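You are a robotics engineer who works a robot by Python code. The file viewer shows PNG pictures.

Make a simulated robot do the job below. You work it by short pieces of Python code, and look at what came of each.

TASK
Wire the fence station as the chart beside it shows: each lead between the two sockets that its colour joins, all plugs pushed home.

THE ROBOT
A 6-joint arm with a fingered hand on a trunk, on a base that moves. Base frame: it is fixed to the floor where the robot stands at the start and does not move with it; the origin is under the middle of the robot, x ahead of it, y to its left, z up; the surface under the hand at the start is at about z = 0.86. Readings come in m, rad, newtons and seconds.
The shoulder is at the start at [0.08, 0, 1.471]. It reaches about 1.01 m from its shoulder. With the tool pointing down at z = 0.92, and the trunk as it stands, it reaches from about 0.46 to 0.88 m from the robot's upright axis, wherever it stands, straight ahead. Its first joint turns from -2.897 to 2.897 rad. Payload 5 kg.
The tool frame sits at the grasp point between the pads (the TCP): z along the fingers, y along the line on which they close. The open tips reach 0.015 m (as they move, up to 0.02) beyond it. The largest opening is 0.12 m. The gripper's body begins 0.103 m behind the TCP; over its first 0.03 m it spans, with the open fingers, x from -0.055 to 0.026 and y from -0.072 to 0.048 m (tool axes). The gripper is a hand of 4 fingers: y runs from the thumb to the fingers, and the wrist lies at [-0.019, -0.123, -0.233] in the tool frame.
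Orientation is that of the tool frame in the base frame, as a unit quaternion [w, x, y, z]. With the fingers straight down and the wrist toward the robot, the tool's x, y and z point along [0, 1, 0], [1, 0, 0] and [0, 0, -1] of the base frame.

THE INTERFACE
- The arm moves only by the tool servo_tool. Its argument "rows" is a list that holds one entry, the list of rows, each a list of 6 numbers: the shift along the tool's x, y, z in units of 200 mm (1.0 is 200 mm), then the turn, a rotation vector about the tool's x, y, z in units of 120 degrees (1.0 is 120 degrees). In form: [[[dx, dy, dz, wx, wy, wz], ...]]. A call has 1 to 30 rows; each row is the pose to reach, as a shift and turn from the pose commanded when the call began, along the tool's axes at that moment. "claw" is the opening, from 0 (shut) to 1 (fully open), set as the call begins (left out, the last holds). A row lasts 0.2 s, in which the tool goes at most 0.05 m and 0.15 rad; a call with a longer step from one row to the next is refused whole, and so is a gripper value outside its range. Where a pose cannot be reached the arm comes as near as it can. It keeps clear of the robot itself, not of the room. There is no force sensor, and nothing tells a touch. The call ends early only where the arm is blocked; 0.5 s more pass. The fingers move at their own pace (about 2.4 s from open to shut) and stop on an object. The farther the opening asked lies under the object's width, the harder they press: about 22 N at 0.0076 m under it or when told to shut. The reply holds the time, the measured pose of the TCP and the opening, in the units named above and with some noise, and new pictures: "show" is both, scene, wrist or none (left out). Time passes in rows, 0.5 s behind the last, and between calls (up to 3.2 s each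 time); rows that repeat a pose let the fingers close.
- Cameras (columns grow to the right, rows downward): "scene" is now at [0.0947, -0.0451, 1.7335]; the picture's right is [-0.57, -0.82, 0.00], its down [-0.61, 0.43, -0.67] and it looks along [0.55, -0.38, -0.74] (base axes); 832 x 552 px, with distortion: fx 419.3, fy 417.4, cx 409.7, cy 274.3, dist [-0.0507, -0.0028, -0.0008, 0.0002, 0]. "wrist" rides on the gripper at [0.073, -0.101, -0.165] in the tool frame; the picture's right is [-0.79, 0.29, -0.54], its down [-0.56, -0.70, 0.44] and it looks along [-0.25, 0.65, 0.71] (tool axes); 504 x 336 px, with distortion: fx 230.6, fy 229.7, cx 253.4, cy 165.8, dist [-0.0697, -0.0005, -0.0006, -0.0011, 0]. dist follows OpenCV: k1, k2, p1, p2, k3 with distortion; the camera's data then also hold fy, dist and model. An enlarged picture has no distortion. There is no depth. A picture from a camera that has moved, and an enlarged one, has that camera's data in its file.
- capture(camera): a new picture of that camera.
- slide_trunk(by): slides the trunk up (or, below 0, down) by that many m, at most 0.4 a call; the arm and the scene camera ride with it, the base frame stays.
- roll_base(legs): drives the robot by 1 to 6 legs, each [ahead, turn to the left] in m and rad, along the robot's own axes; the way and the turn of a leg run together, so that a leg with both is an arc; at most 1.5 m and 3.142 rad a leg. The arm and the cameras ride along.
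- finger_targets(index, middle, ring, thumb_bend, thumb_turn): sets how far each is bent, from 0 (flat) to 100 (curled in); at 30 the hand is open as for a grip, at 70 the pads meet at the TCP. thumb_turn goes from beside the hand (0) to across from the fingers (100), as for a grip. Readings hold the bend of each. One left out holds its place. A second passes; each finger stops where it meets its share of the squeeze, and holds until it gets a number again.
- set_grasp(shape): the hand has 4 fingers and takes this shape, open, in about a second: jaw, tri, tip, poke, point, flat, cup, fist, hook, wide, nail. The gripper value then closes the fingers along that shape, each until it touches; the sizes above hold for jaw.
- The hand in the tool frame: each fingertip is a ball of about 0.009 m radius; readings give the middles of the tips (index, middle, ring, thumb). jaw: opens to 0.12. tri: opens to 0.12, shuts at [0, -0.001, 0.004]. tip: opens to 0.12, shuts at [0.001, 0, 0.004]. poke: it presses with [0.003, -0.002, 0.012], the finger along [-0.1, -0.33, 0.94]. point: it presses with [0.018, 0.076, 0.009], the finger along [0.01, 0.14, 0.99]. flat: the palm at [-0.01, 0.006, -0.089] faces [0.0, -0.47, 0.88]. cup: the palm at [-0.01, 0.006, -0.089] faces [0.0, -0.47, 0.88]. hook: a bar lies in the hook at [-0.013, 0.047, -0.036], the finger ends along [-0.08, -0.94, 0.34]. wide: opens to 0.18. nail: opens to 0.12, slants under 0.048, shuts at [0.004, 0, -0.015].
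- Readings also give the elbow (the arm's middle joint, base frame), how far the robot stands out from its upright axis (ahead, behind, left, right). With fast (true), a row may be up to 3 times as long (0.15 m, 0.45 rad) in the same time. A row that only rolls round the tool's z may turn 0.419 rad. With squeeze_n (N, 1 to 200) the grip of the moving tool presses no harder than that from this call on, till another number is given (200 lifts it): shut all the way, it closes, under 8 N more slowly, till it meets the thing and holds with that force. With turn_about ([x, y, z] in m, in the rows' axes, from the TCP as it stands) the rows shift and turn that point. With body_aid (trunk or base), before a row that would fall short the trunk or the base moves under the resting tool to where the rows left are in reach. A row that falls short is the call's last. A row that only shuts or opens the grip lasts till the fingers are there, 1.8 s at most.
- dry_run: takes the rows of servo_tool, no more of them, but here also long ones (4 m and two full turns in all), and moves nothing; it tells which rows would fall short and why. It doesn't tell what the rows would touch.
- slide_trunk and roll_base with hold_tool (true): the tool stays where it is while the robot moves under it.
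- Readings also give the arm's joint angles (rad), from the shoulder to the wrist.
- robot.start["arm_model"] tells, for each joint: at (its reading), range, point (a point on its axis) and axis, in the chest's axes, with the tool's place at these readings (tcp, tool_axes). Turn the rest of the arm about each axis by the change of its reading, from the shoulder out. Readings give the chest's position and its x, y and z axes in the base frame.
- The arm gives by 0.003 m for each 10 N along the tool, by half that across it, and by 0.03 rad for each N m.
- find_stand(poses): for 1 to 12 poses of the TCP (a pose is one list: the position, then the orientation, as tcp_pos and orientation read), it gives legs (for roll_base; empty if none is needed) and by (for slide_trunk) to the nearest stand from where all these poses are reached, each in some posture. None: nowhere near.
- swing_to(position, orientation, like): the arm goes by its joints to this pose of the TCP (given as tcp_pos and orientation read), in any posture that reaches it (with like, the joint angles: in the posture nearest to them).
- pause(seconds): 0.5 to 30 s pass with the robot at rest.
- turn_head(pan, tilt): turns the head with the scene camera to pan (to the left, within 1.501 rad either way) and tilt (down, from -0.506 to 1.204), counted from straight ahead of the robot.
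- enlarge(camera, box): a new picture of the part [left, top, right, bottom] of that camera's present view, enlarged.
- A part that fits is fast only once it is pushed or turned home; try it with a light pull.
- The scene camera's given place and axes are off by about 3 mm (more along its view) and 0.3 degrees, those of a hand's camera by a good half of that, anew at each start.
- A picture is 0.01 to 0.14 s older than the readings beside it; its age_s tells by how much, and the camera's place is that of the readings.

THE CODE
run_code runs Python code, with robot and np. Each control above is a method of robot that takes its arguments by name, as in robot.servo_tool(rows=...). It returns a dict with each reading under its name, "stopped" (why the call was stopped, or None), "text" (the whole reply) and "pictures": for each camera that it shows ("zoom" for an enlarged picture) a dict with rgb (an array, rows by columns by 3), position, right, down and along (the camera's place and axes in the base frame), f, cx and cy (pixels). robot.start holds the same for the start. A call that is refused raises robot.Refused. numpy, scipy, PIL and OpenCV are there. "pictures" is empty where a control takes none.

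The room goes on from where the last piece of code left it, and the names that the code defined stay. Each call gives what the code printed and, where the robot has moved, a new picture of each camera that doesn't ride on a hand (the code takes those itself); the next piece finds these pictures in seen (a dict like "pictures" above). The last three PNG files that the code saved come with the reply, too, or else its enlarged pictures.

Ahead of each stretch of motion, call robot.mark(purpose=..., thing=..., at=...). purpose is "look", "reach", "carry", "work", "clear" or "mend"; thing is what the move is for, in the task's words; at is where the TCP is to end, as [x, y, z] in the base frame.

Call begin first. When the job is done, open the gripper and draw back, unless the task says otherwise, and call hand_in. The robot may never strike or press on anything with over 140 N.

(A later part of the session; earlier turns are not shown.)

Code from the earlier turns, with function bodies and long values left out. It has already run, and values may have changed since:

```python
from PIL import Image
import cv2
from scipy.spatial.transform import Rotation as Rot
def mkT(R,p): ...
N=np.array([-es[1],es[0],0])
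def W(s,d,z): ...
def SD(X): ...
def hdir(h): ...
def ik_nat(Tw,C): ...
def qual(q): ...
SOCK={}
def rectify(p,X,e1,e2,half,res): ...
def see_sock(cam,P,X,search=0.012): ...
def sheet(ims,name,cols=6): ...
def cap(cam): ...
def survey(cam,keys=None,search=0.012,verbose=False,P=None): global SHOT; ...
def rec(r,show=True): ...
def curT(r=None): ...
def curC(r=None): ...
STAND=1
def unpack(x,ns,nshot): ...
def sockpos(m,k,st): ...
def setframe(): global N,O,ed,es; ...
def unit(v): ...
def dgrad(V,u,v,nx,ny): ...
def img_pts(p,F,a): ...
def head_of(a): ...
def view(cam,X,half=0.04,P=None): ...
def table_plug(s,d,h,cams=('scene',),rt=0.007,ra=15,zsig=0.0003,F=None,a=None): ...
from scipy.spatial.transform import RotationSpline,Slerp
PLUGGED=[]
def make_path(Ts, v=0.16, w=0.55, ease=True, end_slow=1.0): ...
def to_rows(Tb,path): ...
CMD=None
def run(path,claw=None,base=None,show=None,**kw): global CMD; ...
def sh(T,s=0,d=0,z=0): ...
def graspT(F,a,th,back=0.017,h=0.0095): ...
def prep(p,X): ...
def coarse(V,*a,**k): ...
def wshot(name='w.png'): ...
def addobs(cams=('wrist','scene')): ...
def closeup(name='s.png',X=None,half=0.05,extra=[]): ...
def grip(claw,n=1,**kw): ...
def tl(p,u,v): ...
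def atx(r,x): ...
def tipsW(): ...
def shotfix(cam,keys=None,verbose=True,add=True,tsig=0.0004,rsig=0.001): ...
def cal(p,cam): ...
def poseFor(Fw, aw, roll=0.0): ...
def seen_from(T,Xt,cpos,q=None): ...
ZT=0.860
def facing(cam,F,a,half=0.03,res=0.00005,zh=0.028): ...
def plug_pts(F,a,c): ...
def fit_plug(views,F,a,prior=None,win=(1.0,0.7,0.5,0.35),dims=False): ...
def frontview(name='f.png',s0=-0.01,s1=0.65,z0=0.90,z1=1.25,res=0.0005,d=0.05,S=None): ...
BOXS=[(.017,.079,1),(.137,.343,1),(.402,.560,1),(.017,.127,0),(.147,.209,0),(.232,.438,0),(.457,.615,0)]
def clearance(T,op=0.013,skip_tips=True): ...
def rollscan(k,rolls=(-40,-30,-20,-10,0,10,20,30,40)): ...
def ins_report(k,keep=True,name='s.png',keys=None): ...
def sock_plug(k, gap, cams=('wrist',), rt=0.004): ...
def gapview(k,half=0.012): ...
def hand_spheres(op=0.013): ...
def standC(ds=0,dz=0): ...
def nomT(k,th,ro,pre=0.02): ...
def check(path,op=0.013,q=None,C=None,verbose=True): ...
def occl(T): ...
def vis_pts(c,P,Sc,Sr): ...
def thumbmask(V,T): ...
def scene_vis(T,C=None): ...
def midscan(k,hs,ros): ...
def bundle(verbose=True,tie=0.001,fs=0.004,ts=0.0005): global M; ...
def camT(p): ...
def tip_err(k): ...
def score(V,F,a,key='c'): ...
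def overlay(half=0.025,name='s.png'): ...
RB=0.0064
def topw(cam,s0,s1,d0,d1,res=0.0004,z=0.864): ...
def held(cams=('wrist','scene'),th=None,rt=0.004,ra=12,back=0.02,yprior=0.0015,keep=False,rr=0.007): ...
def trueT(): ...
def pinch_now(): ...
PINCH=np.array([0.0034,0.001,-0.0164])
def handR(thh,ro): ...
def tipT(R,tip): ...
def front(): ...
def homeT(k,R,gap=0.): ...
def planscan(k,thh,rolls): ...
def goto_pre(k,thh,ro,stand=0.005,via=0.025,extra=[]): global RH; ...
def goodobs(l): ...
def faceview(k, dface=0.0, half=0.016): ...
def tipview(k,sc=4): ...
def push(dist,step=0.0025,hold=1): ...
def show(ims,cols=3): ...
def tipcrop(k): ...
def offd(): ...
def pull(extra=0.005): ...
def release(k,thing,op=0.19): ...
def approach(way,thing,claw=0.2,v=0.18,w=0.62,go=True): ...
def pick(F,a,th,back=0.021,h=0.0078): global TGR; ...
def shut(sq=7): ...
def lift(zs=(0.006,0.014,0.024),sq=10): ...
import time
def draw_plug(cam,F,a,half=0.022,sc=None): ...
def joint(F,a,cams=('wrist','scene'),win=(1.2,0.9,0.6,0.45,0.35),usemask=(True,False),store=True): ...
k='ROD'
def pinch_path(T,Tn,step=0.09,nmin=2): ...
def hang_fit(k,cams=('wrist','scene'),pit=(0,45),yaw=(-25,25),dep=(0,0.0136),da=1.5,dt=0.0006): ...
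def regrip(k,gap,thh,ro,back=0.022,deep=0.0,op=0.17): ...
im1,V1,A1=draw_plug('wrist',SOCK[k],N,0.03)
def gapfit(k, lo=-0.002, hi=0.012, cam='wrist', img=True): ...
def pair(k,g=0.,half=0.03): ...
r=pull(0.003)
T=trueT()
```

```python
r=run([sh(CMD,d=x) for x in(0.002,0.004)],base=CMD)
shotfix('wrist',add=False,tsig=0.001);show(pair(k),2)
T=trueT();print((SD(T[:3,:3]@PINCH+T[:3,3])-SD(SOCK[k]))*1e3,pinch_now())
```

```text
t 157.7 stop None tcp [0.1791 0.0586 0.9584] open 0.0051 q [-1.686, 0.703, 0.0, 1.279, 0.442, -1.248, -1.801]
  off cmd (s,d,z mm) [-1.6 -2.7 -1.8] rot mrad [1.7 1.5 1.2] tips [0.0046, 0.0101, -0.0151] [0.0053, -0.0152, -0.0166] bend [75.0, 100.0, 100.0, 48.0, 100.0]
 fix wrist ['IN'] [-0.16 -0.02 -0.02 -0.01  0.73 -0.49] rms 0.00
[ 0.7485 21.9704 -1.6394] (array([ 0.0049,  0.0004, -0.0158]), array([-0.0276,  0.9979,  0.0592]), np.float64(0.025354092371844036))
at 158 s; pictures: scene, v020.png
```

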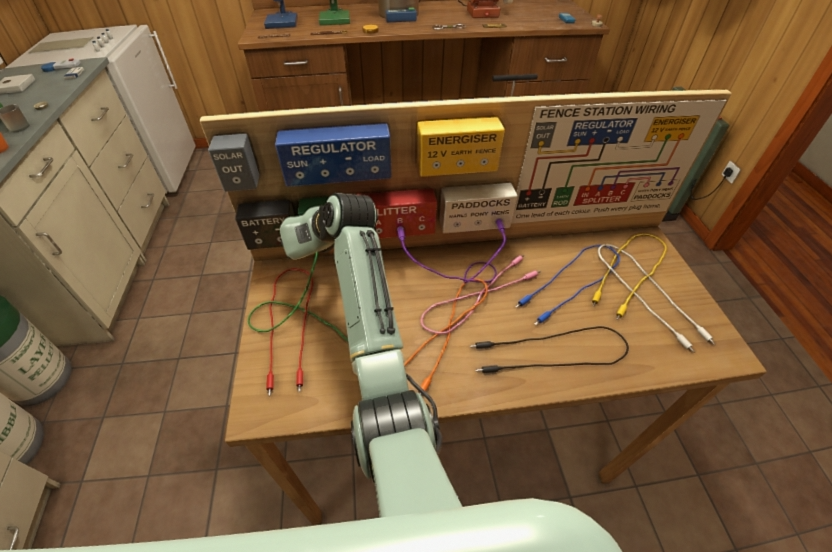

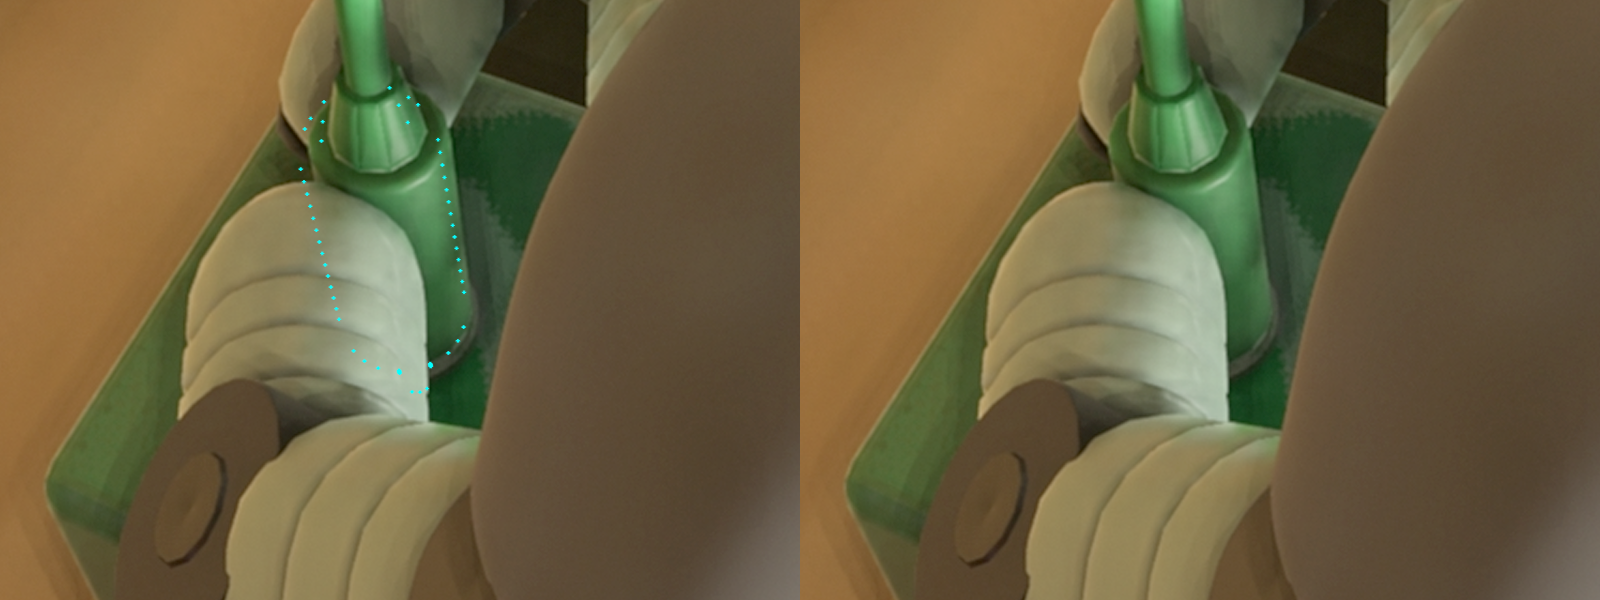

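```python
shotfix('scene',add=False)
Image.fromarray(topw('scene',0.30,1.06,0.03,0.45,0.0005)).save('top.png')
PL={}
for nm,(s,d,h) in dict(B1=(.62,.208,123),B2=(.648,.257,123),P1=(.64,.08,-55),P2=(.659,.134,-71),K1=(.502,.309,90),K2=(.503,.365,90),O2=(.367,.382,145)).items():
    F,a,ims=table_plug(s,d,h);PL[nm]=(F,a)
print('shoulder',SD(curC()[:3,:3]@[0.08,0,0]+curC()[:3,3]))
```

```text
fix scene ['OUT', 'SUN', 'R+', 'R-', 'LOAD', 'B+', 'C', '12V', 'EARTH', 'FENCE', 'MARES', 'PONY'] [ 0.02 -0.1  -0.04  0.15  0.05 -0.01] rms 0.05
plug mid [0.6178 0.205  0.8664] head 122.4 pitch 0.6 score 25.4 ['28:0.07 9:-0.07 5:0.22 6:0.03 4:-0.03 2:-0.25']
plug mid [0.6452 0.2548 0.8665] head 120.9 pitch 0.3 score 25.7 ['27:0.12 12:-0.08 6:0.23 6:0.04 4:0.02 1:-0.29']
plug mid [0.6365 0.0833 0.8665] head -54.9 pitch -0.0 score 16.5 ['16:0.11 16:0.08 0:0.00 6:0.01 3:-0.02 2:-0.05']
plug mid [0.6554 0.1333 0.8665] head -70.3 pitch 0.1 score 17.2 ['26:0.16 16:0.01 4:0.24 6:-0.03 3:-0.03 3:0.03']
plug mid [0.499  0.3067 0.8664] head 89.4 pitch -0.1 score 15.3 ['27:0.02 11:0.03 5:0.16 4:-0.02 4:-0.07 2:-0.01']
plug mid [0.4986 0.3627 0.8665] head 89.4 pitch -0.0 score 14.5 ['27:0.07 8:0.09 6:0.17 4:0.01 2:0.09 3:-0.01']
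plug mid [0.3669 0.3825 0.8664] head 144.2 pitch 0.1 score 15.5 ['20:0.09 2:-0.21 6:0.06 3:-0.09 3:-0.08 0:0.00']
shoulder [0.3315 0.8318 1.3401]
at 158 s; pictures: top.png
```

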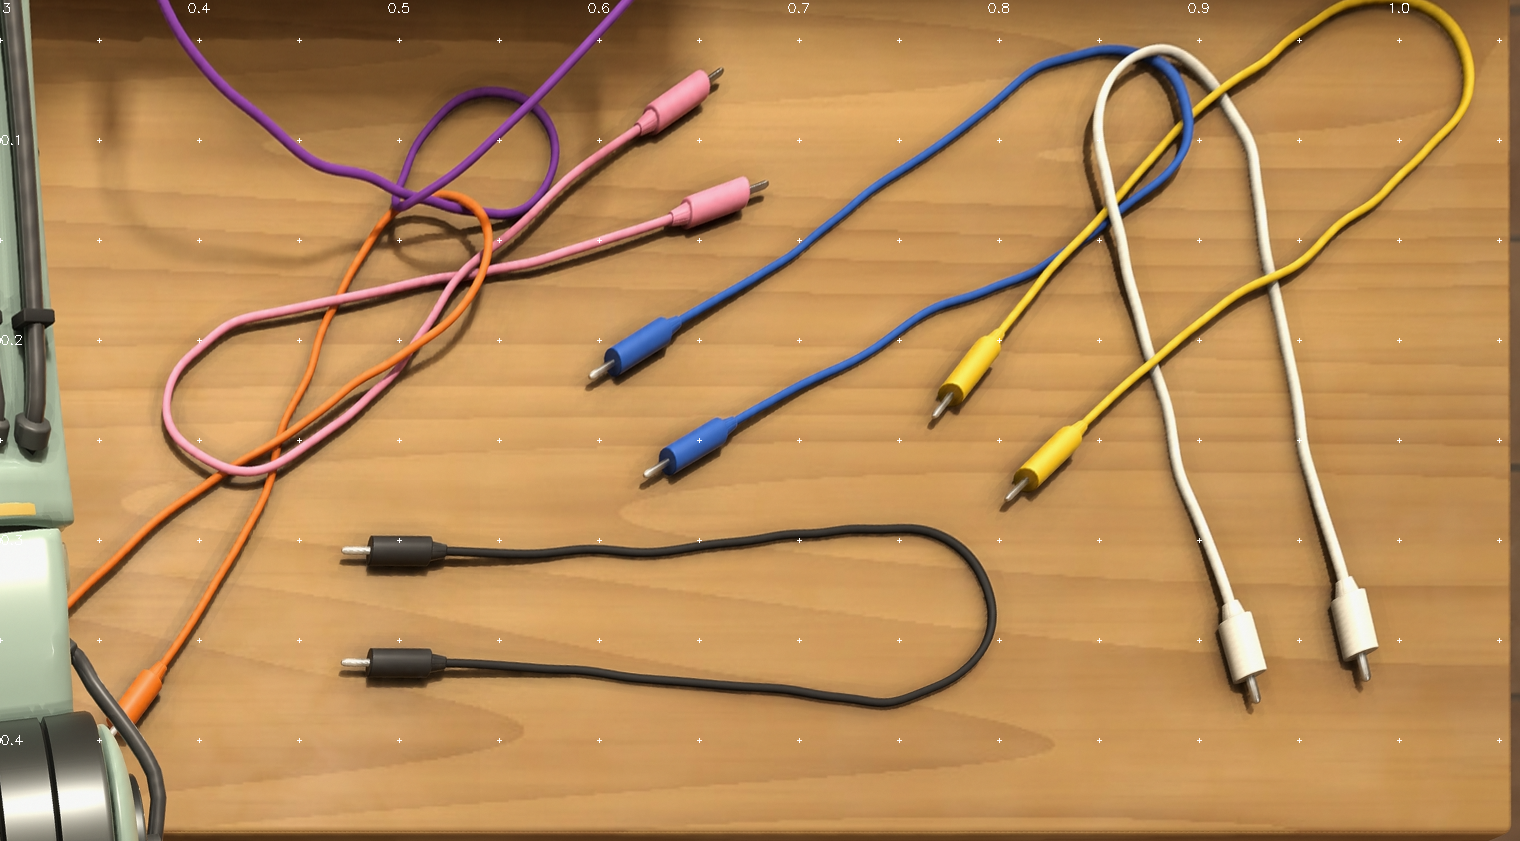

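```python
SH0=SD(curC()[:3,:3]@[0.08,0,0]+curC()[:3,3])
def stand(s,z): return standC(s-SH0[0],z-SH0[2])
for nm,(s,d,h) in dict(G2=(.257,.298,-143),R1=(.075,.342,-177),R2=(.131,.340,180),O1=(.31,.357,135),Y1=(.786,.217,143),Y2=(.826,.263,135),W1=(.924,.357,-164),W2=(.982,.34,-167)).items():
    a=hdir(h);PL[nm]=(W(s,d,ZT+RB)+0.015*a,a)
SS=np.arange(0.1,1.21,0.1)
t0=time.time()
for z in(1.34,1.44):
    print('z',z,'     ',' '.join('%5.1f'%s for s in SS))
    for nm,(F,a) in PL.items():
        for th in(24,152):
            h=head_of(a)
            if th==24 and -130<h<-40: continue
            if th==152 and 0<h<130: continue
            T=graspT(F,a,th,0.022,0.0078);print('%-4s %3d  '%(nm,th),' '.join('%5.2f'%qual(ik_nat(T,stand(s,z))) for s in SS))
    print(time.time()-t0)
```

```text
z 1.34         0.1   0.2   0.3   0.4   0.5   0.6   0.7   0.8   0.9   1.0   1.1   1.2
B1    24   -1.00 -1.00 -1.00 -1.00  0.43  0.45  0.51  0.61  0.72  0.75  0.44 -1.00
B2    24   -1.00 -1.00 -1.00  0.36  0.31  0.35  0.42  0.52  0.63  0.75  0.79  0.49
P1   152   -1.00 -1.00  0.32  0.68  0.86  0.93  0.91  0.81  0.60 -0.03 -1.00 -1.00
P2   152   -1.00  0.24  0.72  0.95  0.91  0.88  0.85  0.84  0.79  0.42 -1.00 -1.00
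K1    24    0.51  0.43  0.44  0.49  0.56  0.63  0.66  0.75  0.67  0.52  0.41 -1.00
K2    24    0.39  0.34  0.36  0.42  0.52  0.48  0.51  0.61  0.60  0.45  0.34  0.25
O2    24   -1.00 -1.00 -1.00  0.06  0.18  0.32  0.45  0.60  0.63  0.48 -1.00 -1.00
O2   152   -1.00 -1.00 -1.00 -1.00 -1.00 -1.00 -1.00 -1.00 -1.00 -1.00 -1.00 -1.00
G2    24   -1.00 -1.00 -1.00 -1.00 -1.00 -1.00 -1.00 -1.00 -1.00 -1.00 -1.00 -1.00
G2   152    0.24  0.12  0.03 -1.00  0.00 -1.00 -1.00 -1.00 -1.00 -1.00 -1.00 -1.00
R1    24   -1.00 -1.00  0.07  0.23  0.23 -1.00 -1.00 -1.00 -1.00 -1.00 -1.00 -1.00
R1   152   -1.00 -1.00 -1.00 -1.00 -1.00 -1.00 -1.00 -1.00 -1.00 -1.00 -1.00 -1.00
R2    24   -1.00 -1.00  0.01  0.15  0.32 -1.00 -1.00 -1.00 -1.00 -1.00 -1.00 -1.00
R2   152   -1.00 -1.00 -1.00 -1.00 -1.00 -1.00 -1.00 -1.00 -1.00 -1.00 -1.00 -1.00
O1    24    0.02  0.04  0.12  0.23  0.35  0.48  0.61  0.69  0.56 -1.00 -1.00 -1.00
O1   152   -1.00 -1.00 -1.00 -1.00 -1.00 -1.00 -1.00 -1.00 -1.00 -1.00 -1.00 -1.00
Y1    24   -1.00 -1.00 -1.00 -1.00 -1.00 -1.00  0.26  0.33  0.40  0.50  0.57  0.29
Y1   152   -1.00 -1.00 -1.00 -1.00 -1.00 -1.00 -1.00 -1.00 -1.00 -1.00 -1.00 -1.00
Y2    24   -1.00 -1.00 -1.00 -1.00 -1.00  0.16  0.22  0.25  0.33  0.43  0.55  0.69
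Y2   152   -1.00 -1.00 -1.00 -1.00 -1.00 -1.00 -1.00 -1.00 -1.00 -1.00 -1.00 -1.00
W1    24   -1.00 -1.00 -1.00 -1.00 -1.00 -1.00 -1.00 -1.00 -1.00 -1.00 -1.00  0.06
W1   152   -1.00 -1.00 -1.00  0.60  0.40  0.24  0.09 -1.00 -1.00 -1.00 -1.00 -1.00
W2    24   -1.00 -1.00 -1.00 -1.00 -1.00 -1.00 -1.00 -1.00 -1.00 -1.00 -1.00  0.02
W2   152   -1.00 -1.00 -1.00 -1.00  0.51  0.32  0.17  0.02 -1.00 -1.00 -1.00 -1.00
18.610003232955933
z 1.44         0.1   0.2   0.3   0.4   0.5   0.6   0.7   0.8   0.9   1.0   1.1   1.2
B1    24   -1.00 -1.00 -1.00 -1.00 -1.00  0.46  0.62  0.65  0.57  0.34 -1.00 -1.00
B2    24   -1.00 -1.00 -1.00 -1.00  0.45  0.56  0.64  0.74  0.87  0.77  0.50 -1.00
P1   152   -1.00 -1.00 -1.00  0.25  0.53  0.63  0.61  0.47 -0.09 -1.00 -1.00 -1.00
P2   152   -1.00 -1.00  0.32  0.66  0.82  0.88  0.84  0.72  0.44 -1.00 -1.00 -1.00
K1    24   -1.00  0.65  0.66  0.72  0.81  0.87  0.90  0.85  0.67  0.52  0.28 -1.00
K2    24    0.42  0.55  0.57  0.65  0.77  0.72  0.75  0.79  0.60  0.45  0.34 -1.00
O2    24    0.12  0.14  0.17  0.26  0.38  0.53  0.67  0.78  0.58 -1.00 -1.00 -1.00
O2   152    0.03 -1.00 -1.00 -1.00 -1.00 -1.00 -1.00 -1.00 -1.00 -1.00 -1.00 -1.00
G2    24   -1.00 -1.00 -1.00 -1.00 -1.00 -1.00 -1.00 -1.00 -1.00 -1.00 -1.00 -1.00
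G2   152    0.44  0.32  0.23  0.20 -1.00 -1.00 -1.00 -1.00 -1.00 -1.00 -1.00 -1.00
R1    24    0.12  0.19  0.32 -0.09 -1.00 -1.00 -1.00 -1.00 -1.00 -1.00 -1.00 -1.00
R1   152   -1.00 -1.00 -1.00 -1.00 -1.00 -1.00 -1.00 -1.00 -1.00 -1.00 -1.00 -1.00
R2    24    0.13  0.16  0.25  0.35 -1.00 -1.00 -1.00 -1.00 -1.00 -1.00 -1.00 -1.00
R2   152   -1.00 -1.00  0.06 -1.00 -1.00 -1.00 -1.00 -1.00 -1.00 -1.00 -1.00 -1.00
O1    24    0.26  0.25  0.32  0.43  0.57  0.71  0.85  0.69  0.28 -1.00 -1.00 -1.00
O1   152    0.06 -1.00 -1.00 -1.00 -1.00 -1.00 -1.00 -1.00 -1.00 -1.00 -1.00 -1.00
Y1    24   -1.00 -1.00 -1.00 -1.00 -1.00 -1.00 -1.00 -1.00  0.19  0.20 -1.00 -1.00
Y1   152   -1.00 -1.00 -1.00 -1.00 -1.00 -1.00 -1.00 -1.00 -1.00 -1.00 -1.00 -1.00
Y2    24   -1.00 -1.00 -1.00 -1.00 -1.00 -1.00  0.19  0.47  0.54  0.65  0.72  0.55
Y2   152   -1.00 -1.00 -1.00 -1.00 -1.00 -1.00 -1.00 -1.00 -1.00 -1.00 -1.00 -1.00
W1    24   -1.00 -1.00 -1.00 -1.00 -1.00 -1.00 -1.00 -1.00  0.06  0.09  0.20 -1.00
W1   152   -1.00 -1.00 -1.00  0.11  0.62  0.44  0.28  0.15  0.03 -1.00 -1.00 -1.00
W2    24   -1.00 -1.00 -1.00 -1.00 -1.00 -1.00 -1.00 -1.00 -1.00  0.15  0.20 -1.00
W2   152   -1.00 -1.00 -1.00 -1.00  0.14  0.54  0.36  0.22  0.10  0.01 -1.00 -1.00
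36.0732638835907
at 158 s; pictures: none, as the robot has not moved
```

```python
for z in(1.34,1.44):
    print('z',z,'            ',' '.join('%5.1f'%s for s in SS))
    for k_,opts in dict(A=[(24,-18)],PONY=[(24,-18)],C=[(24,20),(150,-15),(133,-15)],MARES=[(24,-18),(150,15),(133,15)],IN=[(24,-18)],FENCE=[(24,0)],EARTH=[(24,-18),(150,15)]).items():
        for th,ro in opts:
            T=nomT(k_,th,ro,0.025);print('%-6s %3d %3d  '%(k_,th,ro),' '.join('%5.2f'%qual(ik_nat(T,stand(s,z))) for s in SS))
    for k_,opts in {'B-':[(24,0),(150,0)],'B+':[(24,-18),(150,15)],'R-':[(24,0)],'R+':[(24,-18),(150,15)],'LOAD':[(24,20),(150,-15)],'12V':[(24,-18),(150,15)],'SUN':[(24,-18)],'OUT':[(24,0)]}.items():
        for th,ro in opts:
            T=nomT(k_,th,ro,0.025);print('%-6s %3d %3d  '%(k_,th,ro),' '.join('%5.2f'%qual(ik_nat(T,stand(s,z))) for s in SS))
```

```text
z 1.34                0.1   0.2   0.3   0.4   0.5   0.6   0.7   0.8   0.9   1.0   1.1   1.2
A       24 -18    0.68  0.56  0.47  0.30 -1.00 -1.00 -1.00 -1.00 -1.00 -1.00 -1.00 -1.00
PONY    24 -18    0.34  0.62  0.71  0.59  0.49  0.40 -1.00 -1.00 -1.00 -1.00 -1.00 -1.00
C       24  20    0.56  0.48  0.40  0.36  0.35  0.39  0.02 -1.00 -1.00 -1.00 -1.00 -1.00
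C      150 -15   -1.00  0.30  0.47  0.48  0.53  0.61  0.48 -1.00 -1.00 -1.00 -1.00 -1.00
C      133 -15    0.16  0.59  0.59  0.63  0.69  0.77  0.81  0.54 -1.00 -1.00 -1.00 -1.00
MARES   24 -18    0.50  0.68  0.65  0.54  0.45  0.15 -1.00 -1.00 -1.00 -1.00 -1.00 -1.00
MARES  150  15   -1.00 -1.00 -1.00  0.12  0.50  0.63  0.63  0.53  0.22 -1.00 -1.00 -1.00
MARES  133  15   -1.00 -1.00  0.11  0.61  0.74  0.85  0.89  0.80  0.60  0.06 -1.00 -1.00
IN      24 -18    0.62  0.51  0.44 -1.00 -1.00 -1.00 -1.00 -1.00 -1.00 -1.00 -1.00 -1.00
FENCE   24   0    0.53  0.46  0.33  0.24  0.18  0.15  0.17 -1.00 -1.00 -1.00 -1.00 -1.00
EARTH   24 -18    0.69  0.55  0.43  0.34  0.27  0.23 -1.00 -1.00 -1.00 -1.00 -1.00 -1.00
EARTH  150  15   -1.00 -1.00 -1.00  0.34  0.39  0.46  0.56  0.68  0.52 -1.00 -1.00 -1.00
B-      24   0    0.40  0.38  0.09 -1.00 -1.00 -1.00 -1.00 -1.00 -1.00 -1.00 -1.00 -1.00
B-     150   0    0.52  0.59  0.69  0.55  0.17 -1.00 -1.00 -1.00 -1.00 -1.00 -1.00 -1.00
B+      24 -18    0.43 -1.00 -1.00 -1.00 -1.00 -1.00 -1.00 -1.00 -1.00 -1.00 -1.00 -1.00
B+     150  15    0.58  0.65  0.62  0.45 -1.00 -1.00 -1.00 -1.00 -1.00 -1.00 -1.00 -1.00
R-      24   0    0.27  0.20  0.16  0.15  0.22 -1.00 -1.00 -1.00 -1.00 -1.00 -1.00 -1.00
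R+      24 -18    0.37  0.29  0.23  0.17 -1.00 -1.00 -1.00 -1.00 -1.00 -1.00 -1.00 -1.00
R+     150  15    0.34  0.37  0.43  0.52  0.63  0.62  0.25 -1.00 -1.00 -1.00 -1.00 -1.00
LOAD    24  20    0.20  0.12  0.08  0.07  0.11  0.24 -1.00 -1.00 -1.00 -1.00 -1.00 -1.00
LOAD   150 -15    0.29  0.22  0.22  0.26  0.34  0.46  0.22 -1.00 -1.00 -1.00 -1.00 -1.00
12V     24 -18    0.62  0.49  0.39  0.30  0.24  0.23 -1.00 -1.00 -1.00 -1.00 -1.00 -1.00
12V    150  15   -1.00 -1.00  0.32  0.36  0.42  0.50  0.61  0.66  0.34 -1.00 -1.00 -1.00
SUN     24 -18    0.33  0.26  0.22 -1.00 -1.00 -1.00 -1.00 -1.00 -1.00 -1.00 -1.00 -1.00
OUT     24   0    0.15  0.16  0.05 -1.00 -1.00 -1.00 -1.00 -1.00 -1.00 -1.00 -1.00 -1.00
z 1.44                0.1   0.2   0.3   0.4   0.5   0.6   0.7   0.8   0.9   1.0   1.1   1.2
A       24 -18    0.42  0.40  0.17 -1.00 -1.00 -1.00 -1.00 -1.00 -1.00 -1.00 -1.00 -1.00
PONY    24 -18   -1.00  0.19  0.40  0.41  0.25 -1.00 -1.00 -1.00 -1.00 -1.00 -1.00 -1.00
C       24  20    0.27  0.57  0.63  0.59  0.58  0.30 -1.00 -1.00 -1.00 -1.00 -1.00 -1.00
C      150 -15   -1.00 -1.00  0.35  0.52  0.55  0.45  0.10 -1.00 -1.00 -1.00 -1.00 -1.00
C      133 -15   -1.00  0.37  0.66  0.79  0.82  0.76  0.58  0.15 -1.00 -1.00 -1.00 -1.00
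MARES   24 -18   -1.00  0.33  0.42  0.36 -0.03 -1.00 -1.00 -1.00 -1.00 -1.00 -1.00 -1.00
MARES  150  15   -1.00 -1.00 -1.00 -1.00 -1.00  0.26  0.28 -0.06 -1.00 -1.00 -1.00 -1.00
MARES  133  15   -1.00 -1.00 -1.00  0.13  0.49  0.61  0.61  0.49  0.10 -1.00 -1.00 -1.00
IN      24 -18    0.43  0.33 -1.00 -1.00 -1.00 -1.00 -1.00 -1.00 -1.00 -1.00 -1.00 -1.00
FENCE   24   0    0.43  0.62  0.49  0.39  0.32  0.29  0.30 -1.00 -1.00 -1.00 -1.00 -1.00
EARTH   24 -18    0.66  0.68  0.56  0.45  0.37  0.34 -1.00 -1.00 -1.00 -1.00 -1.00 -1.00
EARTH  150  15   -1.00 -1.00 -1.00  0.39  0.50  0.58  0.69  0.64  0.39 -1.00 -1.00 -1.00
B-      24   0    0.51  0.23 -1.00 -1.00 -1.00 -1.00 -1.00 -1.00 -1.00 -1.00 -1.00 -1.00
B-     150   0    0.38  0.48  0.44  0.20 -1.00 -1.00 -1.00 -1.00 -1.00 -1.00 -1.00 -1.00
B+      24 -18   -1.00 -1.00 -1.00 -1.00 -1.00 -1.00 -1.00 -1.00 -1.00 -1.00 -1.00 -1.00
B+     150  15    0.16  0.31  0.24 -1.00 -1.00 -1.00 -1.00 -1.00 -1.00 -1.00 -1.00 -1.00
R-      24   0    0.42  0.34  0.29  0.29 -0.09 -1.00 -1.00 -1.00 -1.00 -1.00 -1.00 -1.00
R+      24 -18    0.48  0.39  0.34 -1.00 -1.00 -1.00 -1.00 -1.00 -1.00 -1.00 -1.00 -1.00
R+     150  15    0.22  0.47  0.55  0.65  0.69  0.51 -1.00 -1.00 -1.00 -1.00 -1.00 -1.00
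LOAD    24  20    0.37  0.28  0.24  0.23  0.27  0.29 -1.00 -1.00 -1.00 -1.00 -1.00 -1.00
LOAD   150 -15    0.40  0.37  0.37  0.41  0.49  0.58  0.12 -1.00 -1.00 -1.00 -1.00 -1.00
12V     24 -18    0.74  0.62  0.50  0.41  0.35 -1.00 -1.00 -1.00 -1.00 -1.00 -1.00 -1.00
12V    150  15   -1.00 -1.00  0.06  0.47  0.53  0.63  0.71  0.55  0.11 -1.00 -1.00 -1.00
SUN     24 -18    0.44  0.36  0.30 -1.00 -1.00 -1.00 -1.00 -1.00 -1.00 -1.00 -1.00 -1.00
OUT     24   0    0.29  0.29 -1.00 -1.00 -1.00 -1.00 -1.00 -1.00 -1.00 -1.00 -1.00 -1.00
at 158 s; pictures: none, as the robot has not moved
```

```python
SS=np.arange(0.38,0.521,0.02)
for z in(1.28,1.31,1.34):
    print('z',z,'          ',' '.join('%5.2f'%s for s in SS))
    for nm,th in(('B1',22),('B1',28),('B2',24),('P1',152),('P2',152)):
        F,a=PL[nm];T=graspT(F,a,th,0.022,0.0078);print('%-6s %3d     '%(nm,th),' '.join('%5.2f'%qual(ik_nat(T,stand(s,z))) for s in SS))
    for k_,th,ro in(('A',24,-18),('A',24,-12),('PONY',24,-18),('C',150,-15),('MARES',150,15),('MARES',150,8)):
        T=nomT(k_,th,ro,0.015);print('%-6s %3d %3d '%(k_,th,ro),' '.join('%5.2f'%qual(ik_nat(T,stand(s,z))) for s in SS),clearance(nomT(k_,th,ro,0.022),0.022)['plug'])
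```

```text
z 1.28             0.38  0.40  0.42  0.44  0.46  0.48  0.50  0.52
B1      22       0.30  0.35  0.33  0.32  0.31  0.31  0.31  0.31
B1      28      -1.00  0.12  0.30  0.32  0.31  0.30  0.30  0.30
B2      24       0.25  0.23  0.22  0.21  0.20  0.20  0.20  0.21
P1     152       0.78  0.82  0.85  0.84  0.84  0.83  0.83  0.82
P2     152       0.81  0.80  0.79  0.78  0.77  0.76  0.76  0.75
A       24 -18   0.37  0.37  0.30  0.17 -1.00 -1.00 -1.00 -1.00 (0.0054, 2)
A       24 -12   0.35  0.35  0.35  0.33  0.21 -0.09 -1.00 -1.00 (0.0019, 2)
PONY    24 -18   0.55  0.52  0.50  0.48  0.47  0.45  0.43  0.42 (0.0054, 2)
C      150 -15   0.40  0.40  0.41  0.41  0.42  0.43  0.45  0.46 (-0.0038, 3)
MARES  150  15   0.07  0.23  0.33  0.40  0.46  0.51  0.52  0.53 (0.0232, 12)
MARES  150   8   0.29  0.38  0.44  0.47  0.47  0.48  0.49  0.50 (0.0278, 11)
z 1.31             0.38  0.40  0.42  0.44  0.46  0.48  0.50  0.52
B1      22       0.14  0.31  0.40  0.38  0.37  0.37  0.36  0.37
B1      28      -1.00 -1.00  0.13  0.30  0.38  0.36  0.36  0.36
B2      24       0.31  0.29  0.27  0.26  0.26  0.26  0.26  0.26
P1     152       0.71  0.76  0.80  0.84  0.87  0.90  0.90  0.90
P2     152       0.89  0.88  0.87  0.86  0.85  0.84  0.83  0.82
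A       24 -18   0.39  0.30  0.18 -1.00 -1.00 -1.00 -1.00 -1.00 (0.0054, 2)
A       24 -12   0.40  0.39  0.34  0.23  0.04 -1.00 -1.00 -1.00 (0.0019, 2)
PONY    24 -18   0.59  0.57  0.54  0.52  0.50  0.49  0.47  0.45 (0.0054, 2)
C      150 -15   0.45  0.46  0.46  0.47  0.48  0.49  0.50  0.51 (-0.0038, 3)
MARES  150  15  -1.00  0.09  0.23  0.32  0.39  0.44  0.49  0.53 (0.0232, 12)
MARES  150   8   0.20  0.30  0.38  0.44  0.49  0.53  0.54  0.55 (0.0278, 11)
z 1.34             0.38  0.40  0.42  0.44  0.46  0.48  0.50  0.52
B1      22      -1.00  0.13  0.30  0.41  0.44  0.43  0.43  0.43
B1      28      -1.00 -1.00 -1.00  0.09  0.27  0.38  0.43  0.42
B2      24       0.28  0.36  0.34  0.33  0.32  0.32  0.31  0.32
P1     152       0.63  0.68  0.73  0.77  0.80  0.83  0.86  0.88
P2     152       0.92  0.95  0.94  0.93  0.92  0.92  0.91  0.90
A       24 -18   0.28  0.16 -1.00 -1.00 -1.00 -1.00 -1.00 -1.00 (0.0054, 2)
A       24 -12   0.41  0.33  0.23  0.05 -1.00 -1.00 -1.00 -1.00 (0.0019, 2)
PONY    24 -18   0.63  0.61  0.59  0.57  0.55  0.53  0.51  0.50 (0.0054, 2)
C      150 -15   0.51  0.51  0.52  0.53  0.54  0.55  0.56  0.57 (-0.0038, 3)
MARES  150  15  -1.00 -1.00  0.05  0.20  0.29  0.36  0.41  0.45 (0.0232, 12)
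MARES  150   8   0.00  0.19  0.29  0.36  0.42  0.47  0.50  0.54 (0.0278, 11)
at 158 s; pictures: none, as the robot has not moved
```

```python
old=list(PLUGGED);PLUGGED[:]=['B','HENS','ROD','A','PONY']
for k_ in('C','MARES'):
  for th in(150,133,24):
    print(k_,th,*['%d: %.4f/%.4f ik%.2f |'%(ro,clearance(nomT(k_,th,ro,0.029 if th==150 else 0.022),0.022)['plug'][0],clearance(nomT(k_,th,ro,0.029 if th==150 else 0.022),0.022)['box'][0],qual(ik_nat(nomT(k_,th,ro,0.02),stand(.42,1.28)))) for ro in(-35,-25,-15,0,15,25,35)])
PLUGGED[:]=old
print(np.round(hand_spheres(0.022),4))
```

```text
C 150 -35: -0.0117/-0.0010 ik0.36 | -25: -0.0065/-0.0010 ik0.37 | -15: -0.0036/-0.0010 ik0.39 | 0: -0.0042/-0.0010 ik0.44 | 15: 0.0029/-0.0010 ik0.50 | 25: 0.0091/-0.0010 ik0.48 | 35: 0.0155/-0.0010 ik0.31 |
C 133 -35: -0.0116/0.0057 ik0.48 | -25: -0.0066/0.0057 ik0.50 | -15: -0.0032/0.0057 ik0.54 | 0: -0.0045/0.0057 ik0.60 | 15: 0.0020/0.0057 ik0.67 | 25: 0.0080/0.0057 ik0.72 | 35: 0.0144/0.0057 ik0.72 |
C 24 -35: -0.0013/0.0087 ik0.43 | -25: -0.0070/0.0121 ik0.41 | -15: -0.0153/0.0047 ik0.37 | 0: -0.0094/0.0047 ik0.31 | 15: 0.0031/0.0047 ik0.26 | 25: 0.0113/0.0121 ik0.24 | 35: 0.0177/0.0047 ik0.23 |
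MARES 150 -35: 0.0179/-0.0009 ik0.36 | -25: 0.0112/0.0002 ik0.36 | -15: 0.0030/0.0019 ik0.38 | 0: -0.0095/-0.0010 ik0.42 | 15: -0.0152/-0.0010 ik0.38 | 25: -0.0069/-0.0010 ik0.14 | 35: 0.0014/-0.0010 ik-1.00 |
MARES 133 -35: 0.0173/0.0057 ik0.47 | -25: 0.0094/0.0061 ik0.48 | -15: 0.0012/0.0082 ik0.51 | 0: -0.0114/0.0057 ik0.56 | 15: -0.0136/0.0057 ik0.61 | 25: -0.0052/0.0057 ik0.63 | 35: 0.0031/0.0057 ik0.52 |
MARES 24 -35: 0.0163/0.0081 ik0.52 | -25: 0.0098/0.0121 ik0.48 | -15: 0.0036/0.0047 ik0.43 | 0: -0.0039/0.0121 ik0.36 | 15: -0.0040/0.0047 ik0.29 | 25: -0.0053/0.0047 ik0.26 | 35: -0.0044/0.0047 ik0.25 |
[[ 0.0038  0.0205 -0.0152  0.009 ]
 [ 0.003  -0.0215 -0.0176  0.009 ]
 [ 0.004   0.0375 -0.0216  0.01  ]
 [ 0.008   0.0543 -0.046   0.012 ]
 [ 0.014   0.034  -0.085   0.015 ]
 [-0.012   0.035  -0.037   0.011 ]
 [-0.012   0.005  -0.037   0.01  ]
 [-0.035   0.03   -0.045   0.011 ]
 [-0.034   0.     -0.047   0.01  ]
 [-0.042   0.032  -0.085   0.017 ]
 [-0.014   0.034  -0.085   0.016 ]
 [ 0.003  -0.0475 -0.027   0.0125]
 [ 0.003  -0.0503 -0.065   0.017 ]
 [ 0.     -0.048  -0.11    0.025 ]
 [-0.015   0.003  -0.115   0.04  ]
 [-0.017  -0.04   -0.135   0.04  ]
 [-0.019  -0.08   -0.18    0.042 ]
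 [-0.019  -0.123  -0.233   0.06  ]
 [ 0.077  -0.111  -0.176   0.015 ]
 [ 0.045  -0.105  -0.18    0.008 ]]
at 158 s; pictures: none, as the robot has not moved
```

```python
for nm in('P1','P2'):
    F,a=PL[nm];h0=head_of(a)
    for dh in(0,12,22):
        for th in(158,152,146):
            a2=hdir(h0+dh);c=F-0.02*a;T=graspT(c+0.02*a2,a2,th,0.02,0.0078);cl=clearance(T,0.022);print(nm,dh,th,cl,'ik %.2f'%qual(ik_nat(T,stand(.42,1.28))))
print(BOXS)
```

```text
P1 0 158 {'table': (0.0024, 2), 'board': (0.0304, 9), 'box': (-0.0039, 9), 'plug': (-0.0127, 14)} ik 0.76
P1 0 152 {'table': (0.0021, 2), 'board': (0.0353, 9), 'box': (-0.0083, 9), 'plug': (-0.0166, 14)} ik 0.85
P1 0 146 {'table': (0.0018, 2), 'board': (0.0383, 3), 'box': (-0.0057, 9), 'plug': (-0.0167, 14)} ik 0.92
P1 12 158 {'table': (0.0024, 2), 'board': (0.0321, 9), 'box': (-0.0104, 9), 'plug': (-0.0092, 14)} ik 0.65
P1 12 152 {'table': (0.0021, 2), 'board': (0.0365, 7), 'box': (-0.0077, 9), 'plug': (-0.0106, 14)} ik 0.76
P1 12 146 {'table': (0.0018, 2), 'board': (0.0399, 7), 'box': (-0.0014, 9), 'plug': (-0.0088, 14)} ik 0.86
P1 22 158 {'table': (0.0024, 2), 'board': (0.0346, 7), 'box': (-0.0114, 9), 'plug': (-0.0059, 14)} ik 0.50
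P1 22 152 {'table': (0.0021, 2), 'board': (0.0383, 7), 'box': (-0.0042, 9), 'plug': (-0.0054, 14)} ik 0.65
P1 22 146 {'table': (0.0018, 2), 'board': (0.0422, 7), 'box': (0.003, 9), 'plug': (-0.0023, 14)} ik 0.76
P2 0 158 {'table': (0.0024, 2), 'board': (0.074, 3), 'box': (0.044, 10), 'plug': (0.0271, 14)} ik 0.74
P2 0 152 {'table': (0.0021, 2), 'board': (0.0749, 3), 'box': (0.0452, 10), 'plug': (0.0243, 14)} ik 0.79
P2 0 146 {'table': (0.0018, 2), 'board': (0.0757, 3), 'box': (0.0442, 9), 'plug': (0.0233, 14)} ik 0.86
P2 12 158 {'table': (0.0024, 2), 'board': (0.079, 9), 'box': (0.0431, 9), 'plug': (0.031, 14)} ik 0.70
P2 12 152 {'table': (0.0021, 2), 'board': (0.0831, 3), 'box': (0.0434, 9), 'plug': (0.0305, 14)} ik 0.76
P2 12 146 {'table': (0.0018, 2), 'board': (0.0844, 3), 'box': (0.045, 9), 'plug': (0.0315, 14)} ik 0.83
P2 22 158 {'table': (0.0024, 2), 'board': (0.08, 9), 'box': (0.0408, 9), 'plug': (0.0344, 14)} ik 0.66
P2 22 152 {'table': (0.0021, 2), 'board': (0.0847, 7), 'box': (0.0434, 9), 'plug': (0.0357, 14)} ik 0.72
P2 22 146 {'table': (0.0018, 2), 'board': (0.0878, 7), 'box': (0.047, 9), 'plug': (0.0341, 9)} ik 0.79
[(0.017, 0.079, 1), (0.137, 0.343, 1), (0.402, 0.56, 1), (0.017, 0.127, 0), (0.147, 0.209, 0), (0.232, 0.438, 0), (0.457, 0.615, 0)]
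at 158 s; pictures: none, as the robot has not moved
```

```python
F,a=PL['P2'];Tg=graspT(F,a,152,0.022,0.0078)
Th=sh(Tg,d=0.045,z=0.055)
ds,dz=0.42-SH0[0],1.28-SH0[2]
Tpre=sh(Th,s=-ds,z=-dz)
T0_,T1_=release('ROD','green lead plug in ROD',op=0.19)
T2_=sh(T1_,s=0.04,d=0.07,z=0.02)
Tmid=mkT(Slerp([0,1],Rot.from_matrix([T1_[:3,:3],Tpre[:3,:3]]))(0.55).as_matrix(),W(0.38,0.215,1.0))
path=make_path([T0_,T1_,T2_,Tmid,Tpre],v=0.2,w=0.6);ok,q=check(path,0.024)
if ok:
    robot.mark(purpose='reach',thing='pink lead plug',at=Tg[:3,3].tolist())
    r=run(path,base=T0_,claw=0.19)
    r=rec(robot.roll_base(legs=[[float(ds),0.]]))
    r=rec(robot.slide_trunk(by=float(dz)))
    print(SD(curC()[:3,:3]@[0.08,0,0]+curC()[:3,3]))
    STAND+=1
    shotfix('scene',add=False)
    closeup('s.png',F,0.07)
```

```text
t 158.6 stop None tcp [0.1785 0.0592 0.9599] open 0.0107 q [-1.686, 0.703, 0.0, 1.278, 0.443, -1.246, -1.801]
  off cmd (s,d,z mm) [-2.2 -0.  -0.3] rot mrad [1.7 1.5 1.2] tips [0.0055, 0.0137, -0.0149] [0.0048, -0.0187, -0.0159] bend [74.0, 100.0, 100.0, 48.0, 100.0]
t 159.1 stop None tcp [0.1785 0.0595 0.9595] open 0.0235 q [-1.686, 0.705, 0.0, 1.276, 0.442, -1.246, -1.801]
  tips [0.0045, 0.0214, -0.0153] [0.0026, -0.0216, -0.0167] bend [72.0, 94.0, 96.0, 48.0, 100.0]
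rows 18 ik err 0.0001 margin 0.45 elbow 1.30 step 0.15 forearm 0.134 q [-1.21  0.56  1.65  0.11 -1.43 -0.85] {'table': (0.0994, 2, 0), 'board': (0.0567, 7, 0), 'box': (0.0121, 7, 0), 'plug': (0.0053, 1, 0)}
t 163.2 stop None tcp [0.5717 0.178  0.9681] open 0.0231 q [-1.208, 0.553, 0.0, 1.649, 0.115, -1.419, -0.848]
  off cmd (s,d,z mm) [ 1.  -0.  -1.9] rot mrad [-5.6  0.5 -1.4] tips [0.0045, 0.0214, -0.0153] [0.0029, -0.0209, -0.0169] bend [72.0, 93.0, 95.0, 48.0, 100.0]
t 164.4 stop None tcp [0.6584 0.1789 0.9695] open 0.0231 q [-1.208, 0.555, 0.0, 1.646, 0.115, -1.421, -0.85]
t 165.7 stop None tcp [0.6599 0.177  0.9087] open 0.0231 q [-1.208, 0.557, 0.0, 1.646, 0.115, -1.421, -0.85]
[0.4195 0.8344 1.2801]
 fix scene ['OUT', 'SUN', 'R+', 'R-', 'LOAD', 'B+', 'B-', 'IN', 'A', 'C', '12V', 'EARTH', 'FENCE', 'MARES', 'PONY'] [-0.15  0.1   0.17  0.21  0.03  0.03] rms 0.05
at 166 s; pictures: scene, s.png
```

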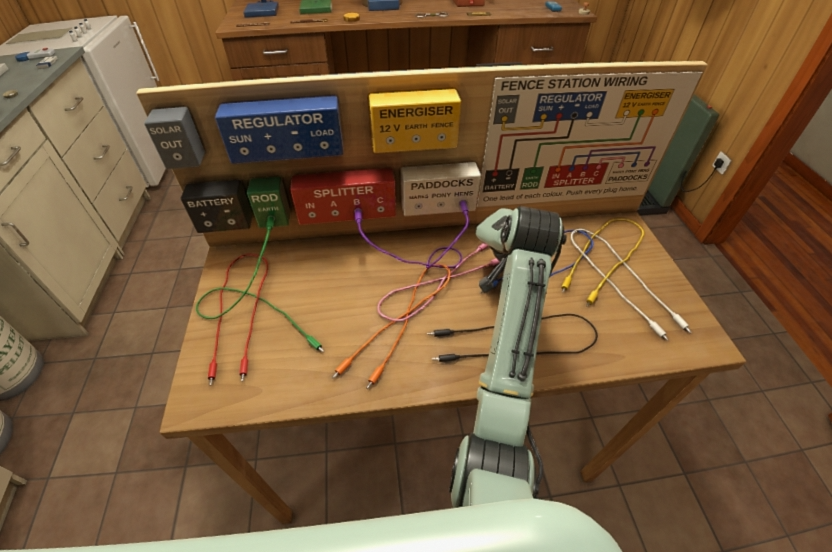

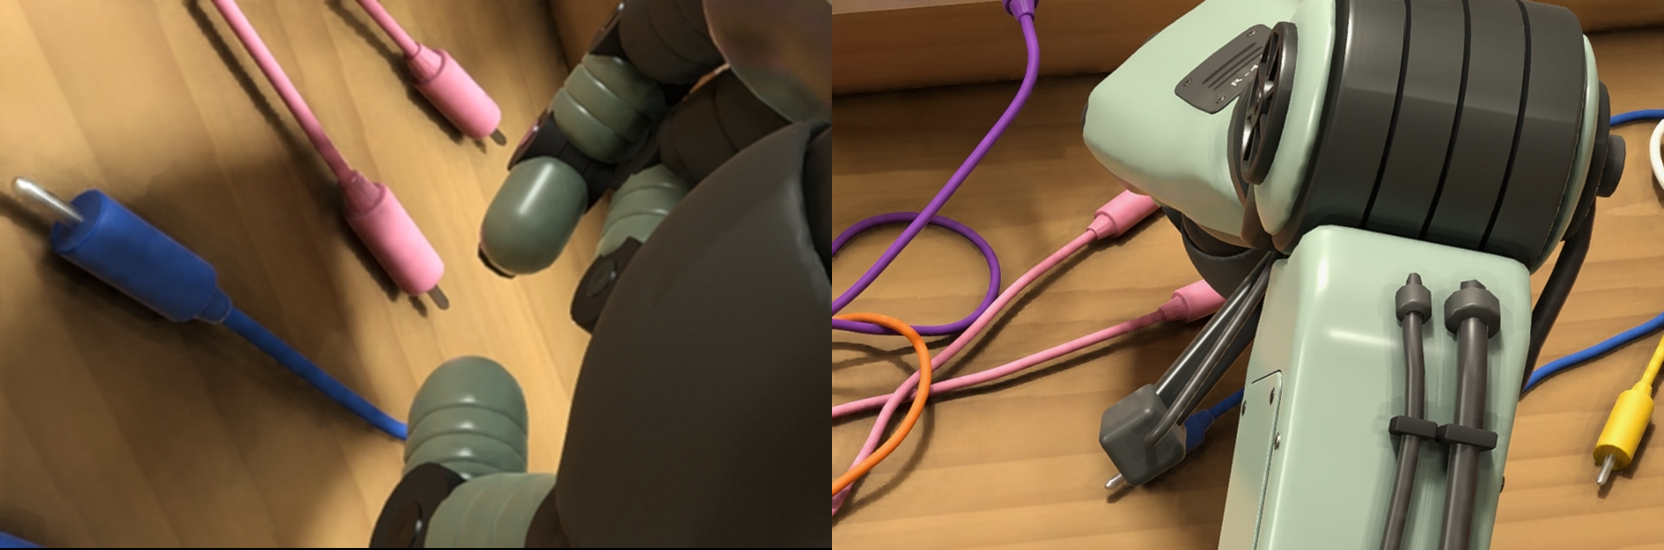

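```python
F,a=PL['P2'];F,a,ims=table_plug(0,0,0,cams=('wrist',),rt=0.004,ra=6,F=F,a=a);PL['P2']=(F,a)
F1,a1=PL['P1'];F1,a1,ims1=table_plug(0,0,0,cams=('wrist',),rt=0.004,ra=6,F=F1,a=a1)
print('ROD gap');gapfit('ROD',cam='scene');gapfit('B',cam='scene');gapfit('HENS',cam='scene')
def pick(F,a,th,back=0.022,h=0.0078,via=0.022):
    global TGR
    TGR=graspT(F,a,th,back=back,h=h);T=trueT();way=[T,TGR]
    dx=SD(T[:3,3])-SD(TGR[:3,3])
    if np.hypot(dx[0],dx[1])>0.008 and dx[2]>via+0.005: way=[T,sh(TGR,z=via),TGR]
    path=make_path(way,v=0.09,end_slow=1.3);ok,q=check(path,0.024)
    if not ok: print('NOT REACHABLE');return False
    r=run(path,base=T);print(' tips',tipsW());return True
if pick(F,a,149):
    closeup('s.png',F-0.015*a,0.04,ims)
```

```text
plug mid [0.656  0.1336 0.8669] head -70.5 pitch 0.7 score 21.8 ['19:0.18 16:0.01 3:0.24 5:0.10 4:0.05 3:0.02']
plug mid [0.637  0.0832 0.8668] head -55.5 pitch 0.4 score 21.9 ['24:0.22 16:0.00 2:0.18 4:0.09 4:0.03 3:-0.02']
ROD gap
 gap candidates [(11.5, 1.4), (11.5, 1.6), (11.4, 1.2), (11.4, 1.8), (11.2, 1.0)]
 gap candidates [(14.1, 1.8), (14.1, 3.4), (14.1, 3.2), (14.1, 2.0), (14.1, 1.6)]
 gap candidates [(13.4, 1.8), (13.4, 1.6), (13.4, 2.0), (13.4, 2.2), (13.3, 2.4)]
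rows 8 ik err 0.0000 margin 0.59 elbow 1.42 step 0.06 forearm 0.074 q [-1.25  0.58  1.42  0.05 -1.18 -0.85] {'table': (0.0019, 2, 7), 'board': (0.0755, 3, 4), 'box': (0.0399, 3, 3), 'plug': (0.0231, 14, 5)}
t 167.7 stop None tcp [0.6584 0.1306 0.8593] open 0.0237 q [-1.255, 0.581, 0.0, 1.419, 0.052, -1.178, -0.843]
  off cmd (s,d,z mm) [-2.  -2.4  3.8] rot mrad [-8.5  1.3  6. ] tips [0.0045, 0.0214, -0.0153] [0.0029, -0.0209, -0.0169] bend [72.0, 93.0, 95.0, 48.0, 100.0]
 tips [array([0.6403, 0.1144, 0.0103]), array([0.6549, 0.1542, 0.0121])]
at 168 s; pictures: scene, s.png
```

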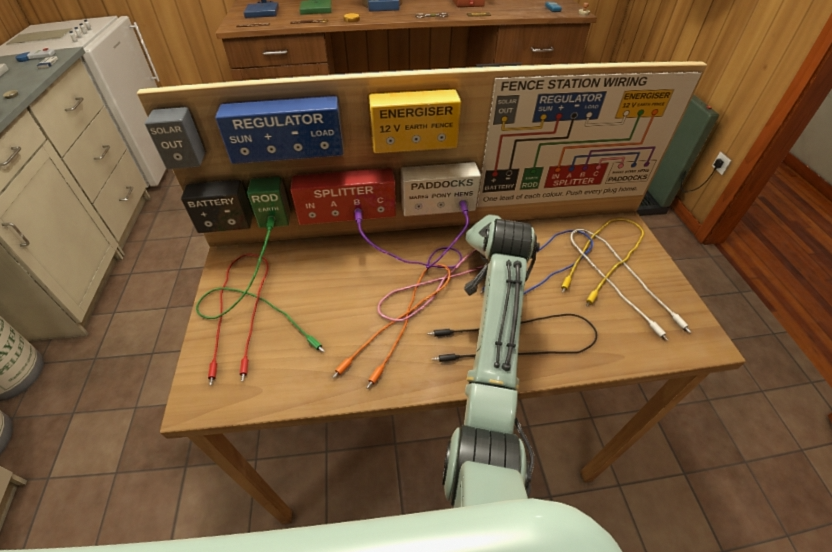

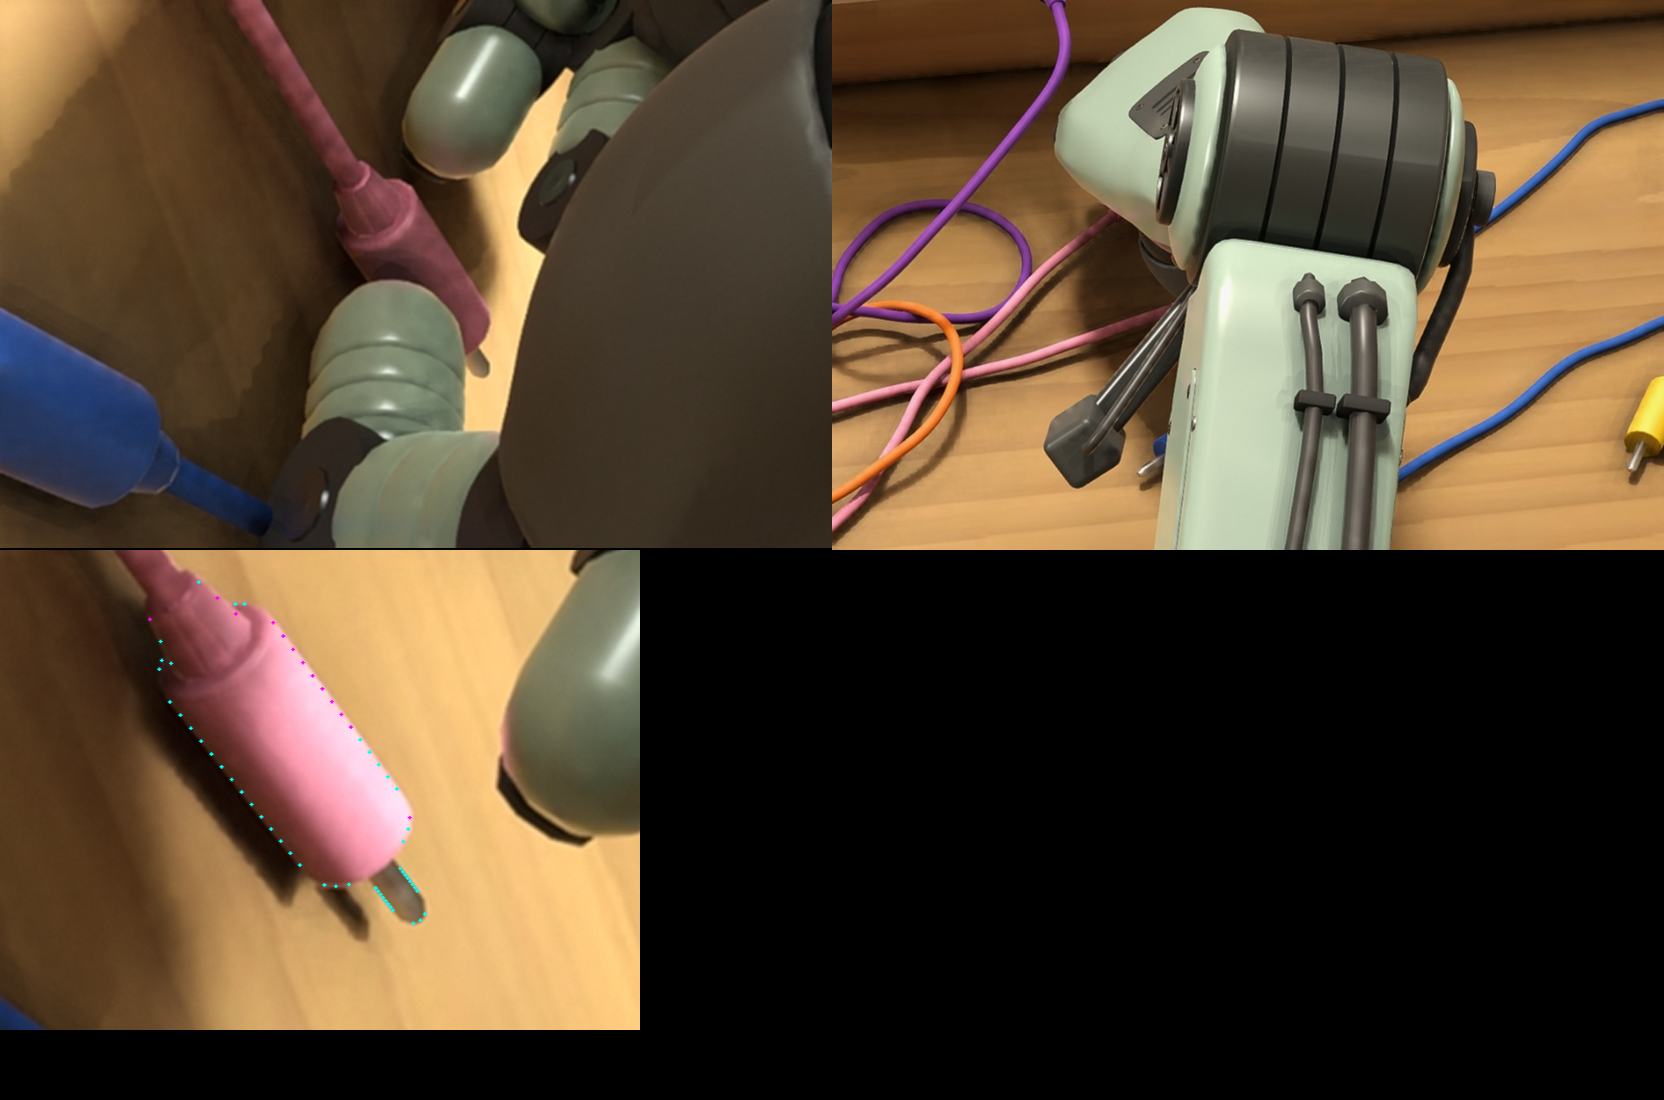

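```python
T=trueT();print('pinch height',SD(T[:3,:3]@PINCH+T[:3,3])[2]-ZT)
shut(7);print(pinch_now(),tipsW())
closeup('s0.png',F-0.015*a,0.04)
```

```text
pinch height 0.010878666969468598
t 168.8 stop None tcp [0.6577 0.1296 0.8606] open 0.0099 q [-1.255, 0.585, 0.0, 1.415, 0.052, -1.176, -0.841]
  tips [0.0052, 0.0136, -0.015] [0.0028, -0.0152, -0.0161] bend [74.0, 93.0, 95.0, 48.0, 100.0]
(array([ 0.004 ,  0.0022, -0.0155]), array([0.083 , 0.9958, 0.038 ]), np.float64(0.028920753793772385)) [array([0.6417, 0.121 , 0.0109]), array([0.6527, 0.1477, 0.0128])]
at 169 s; pictures: scene, s0.png
```

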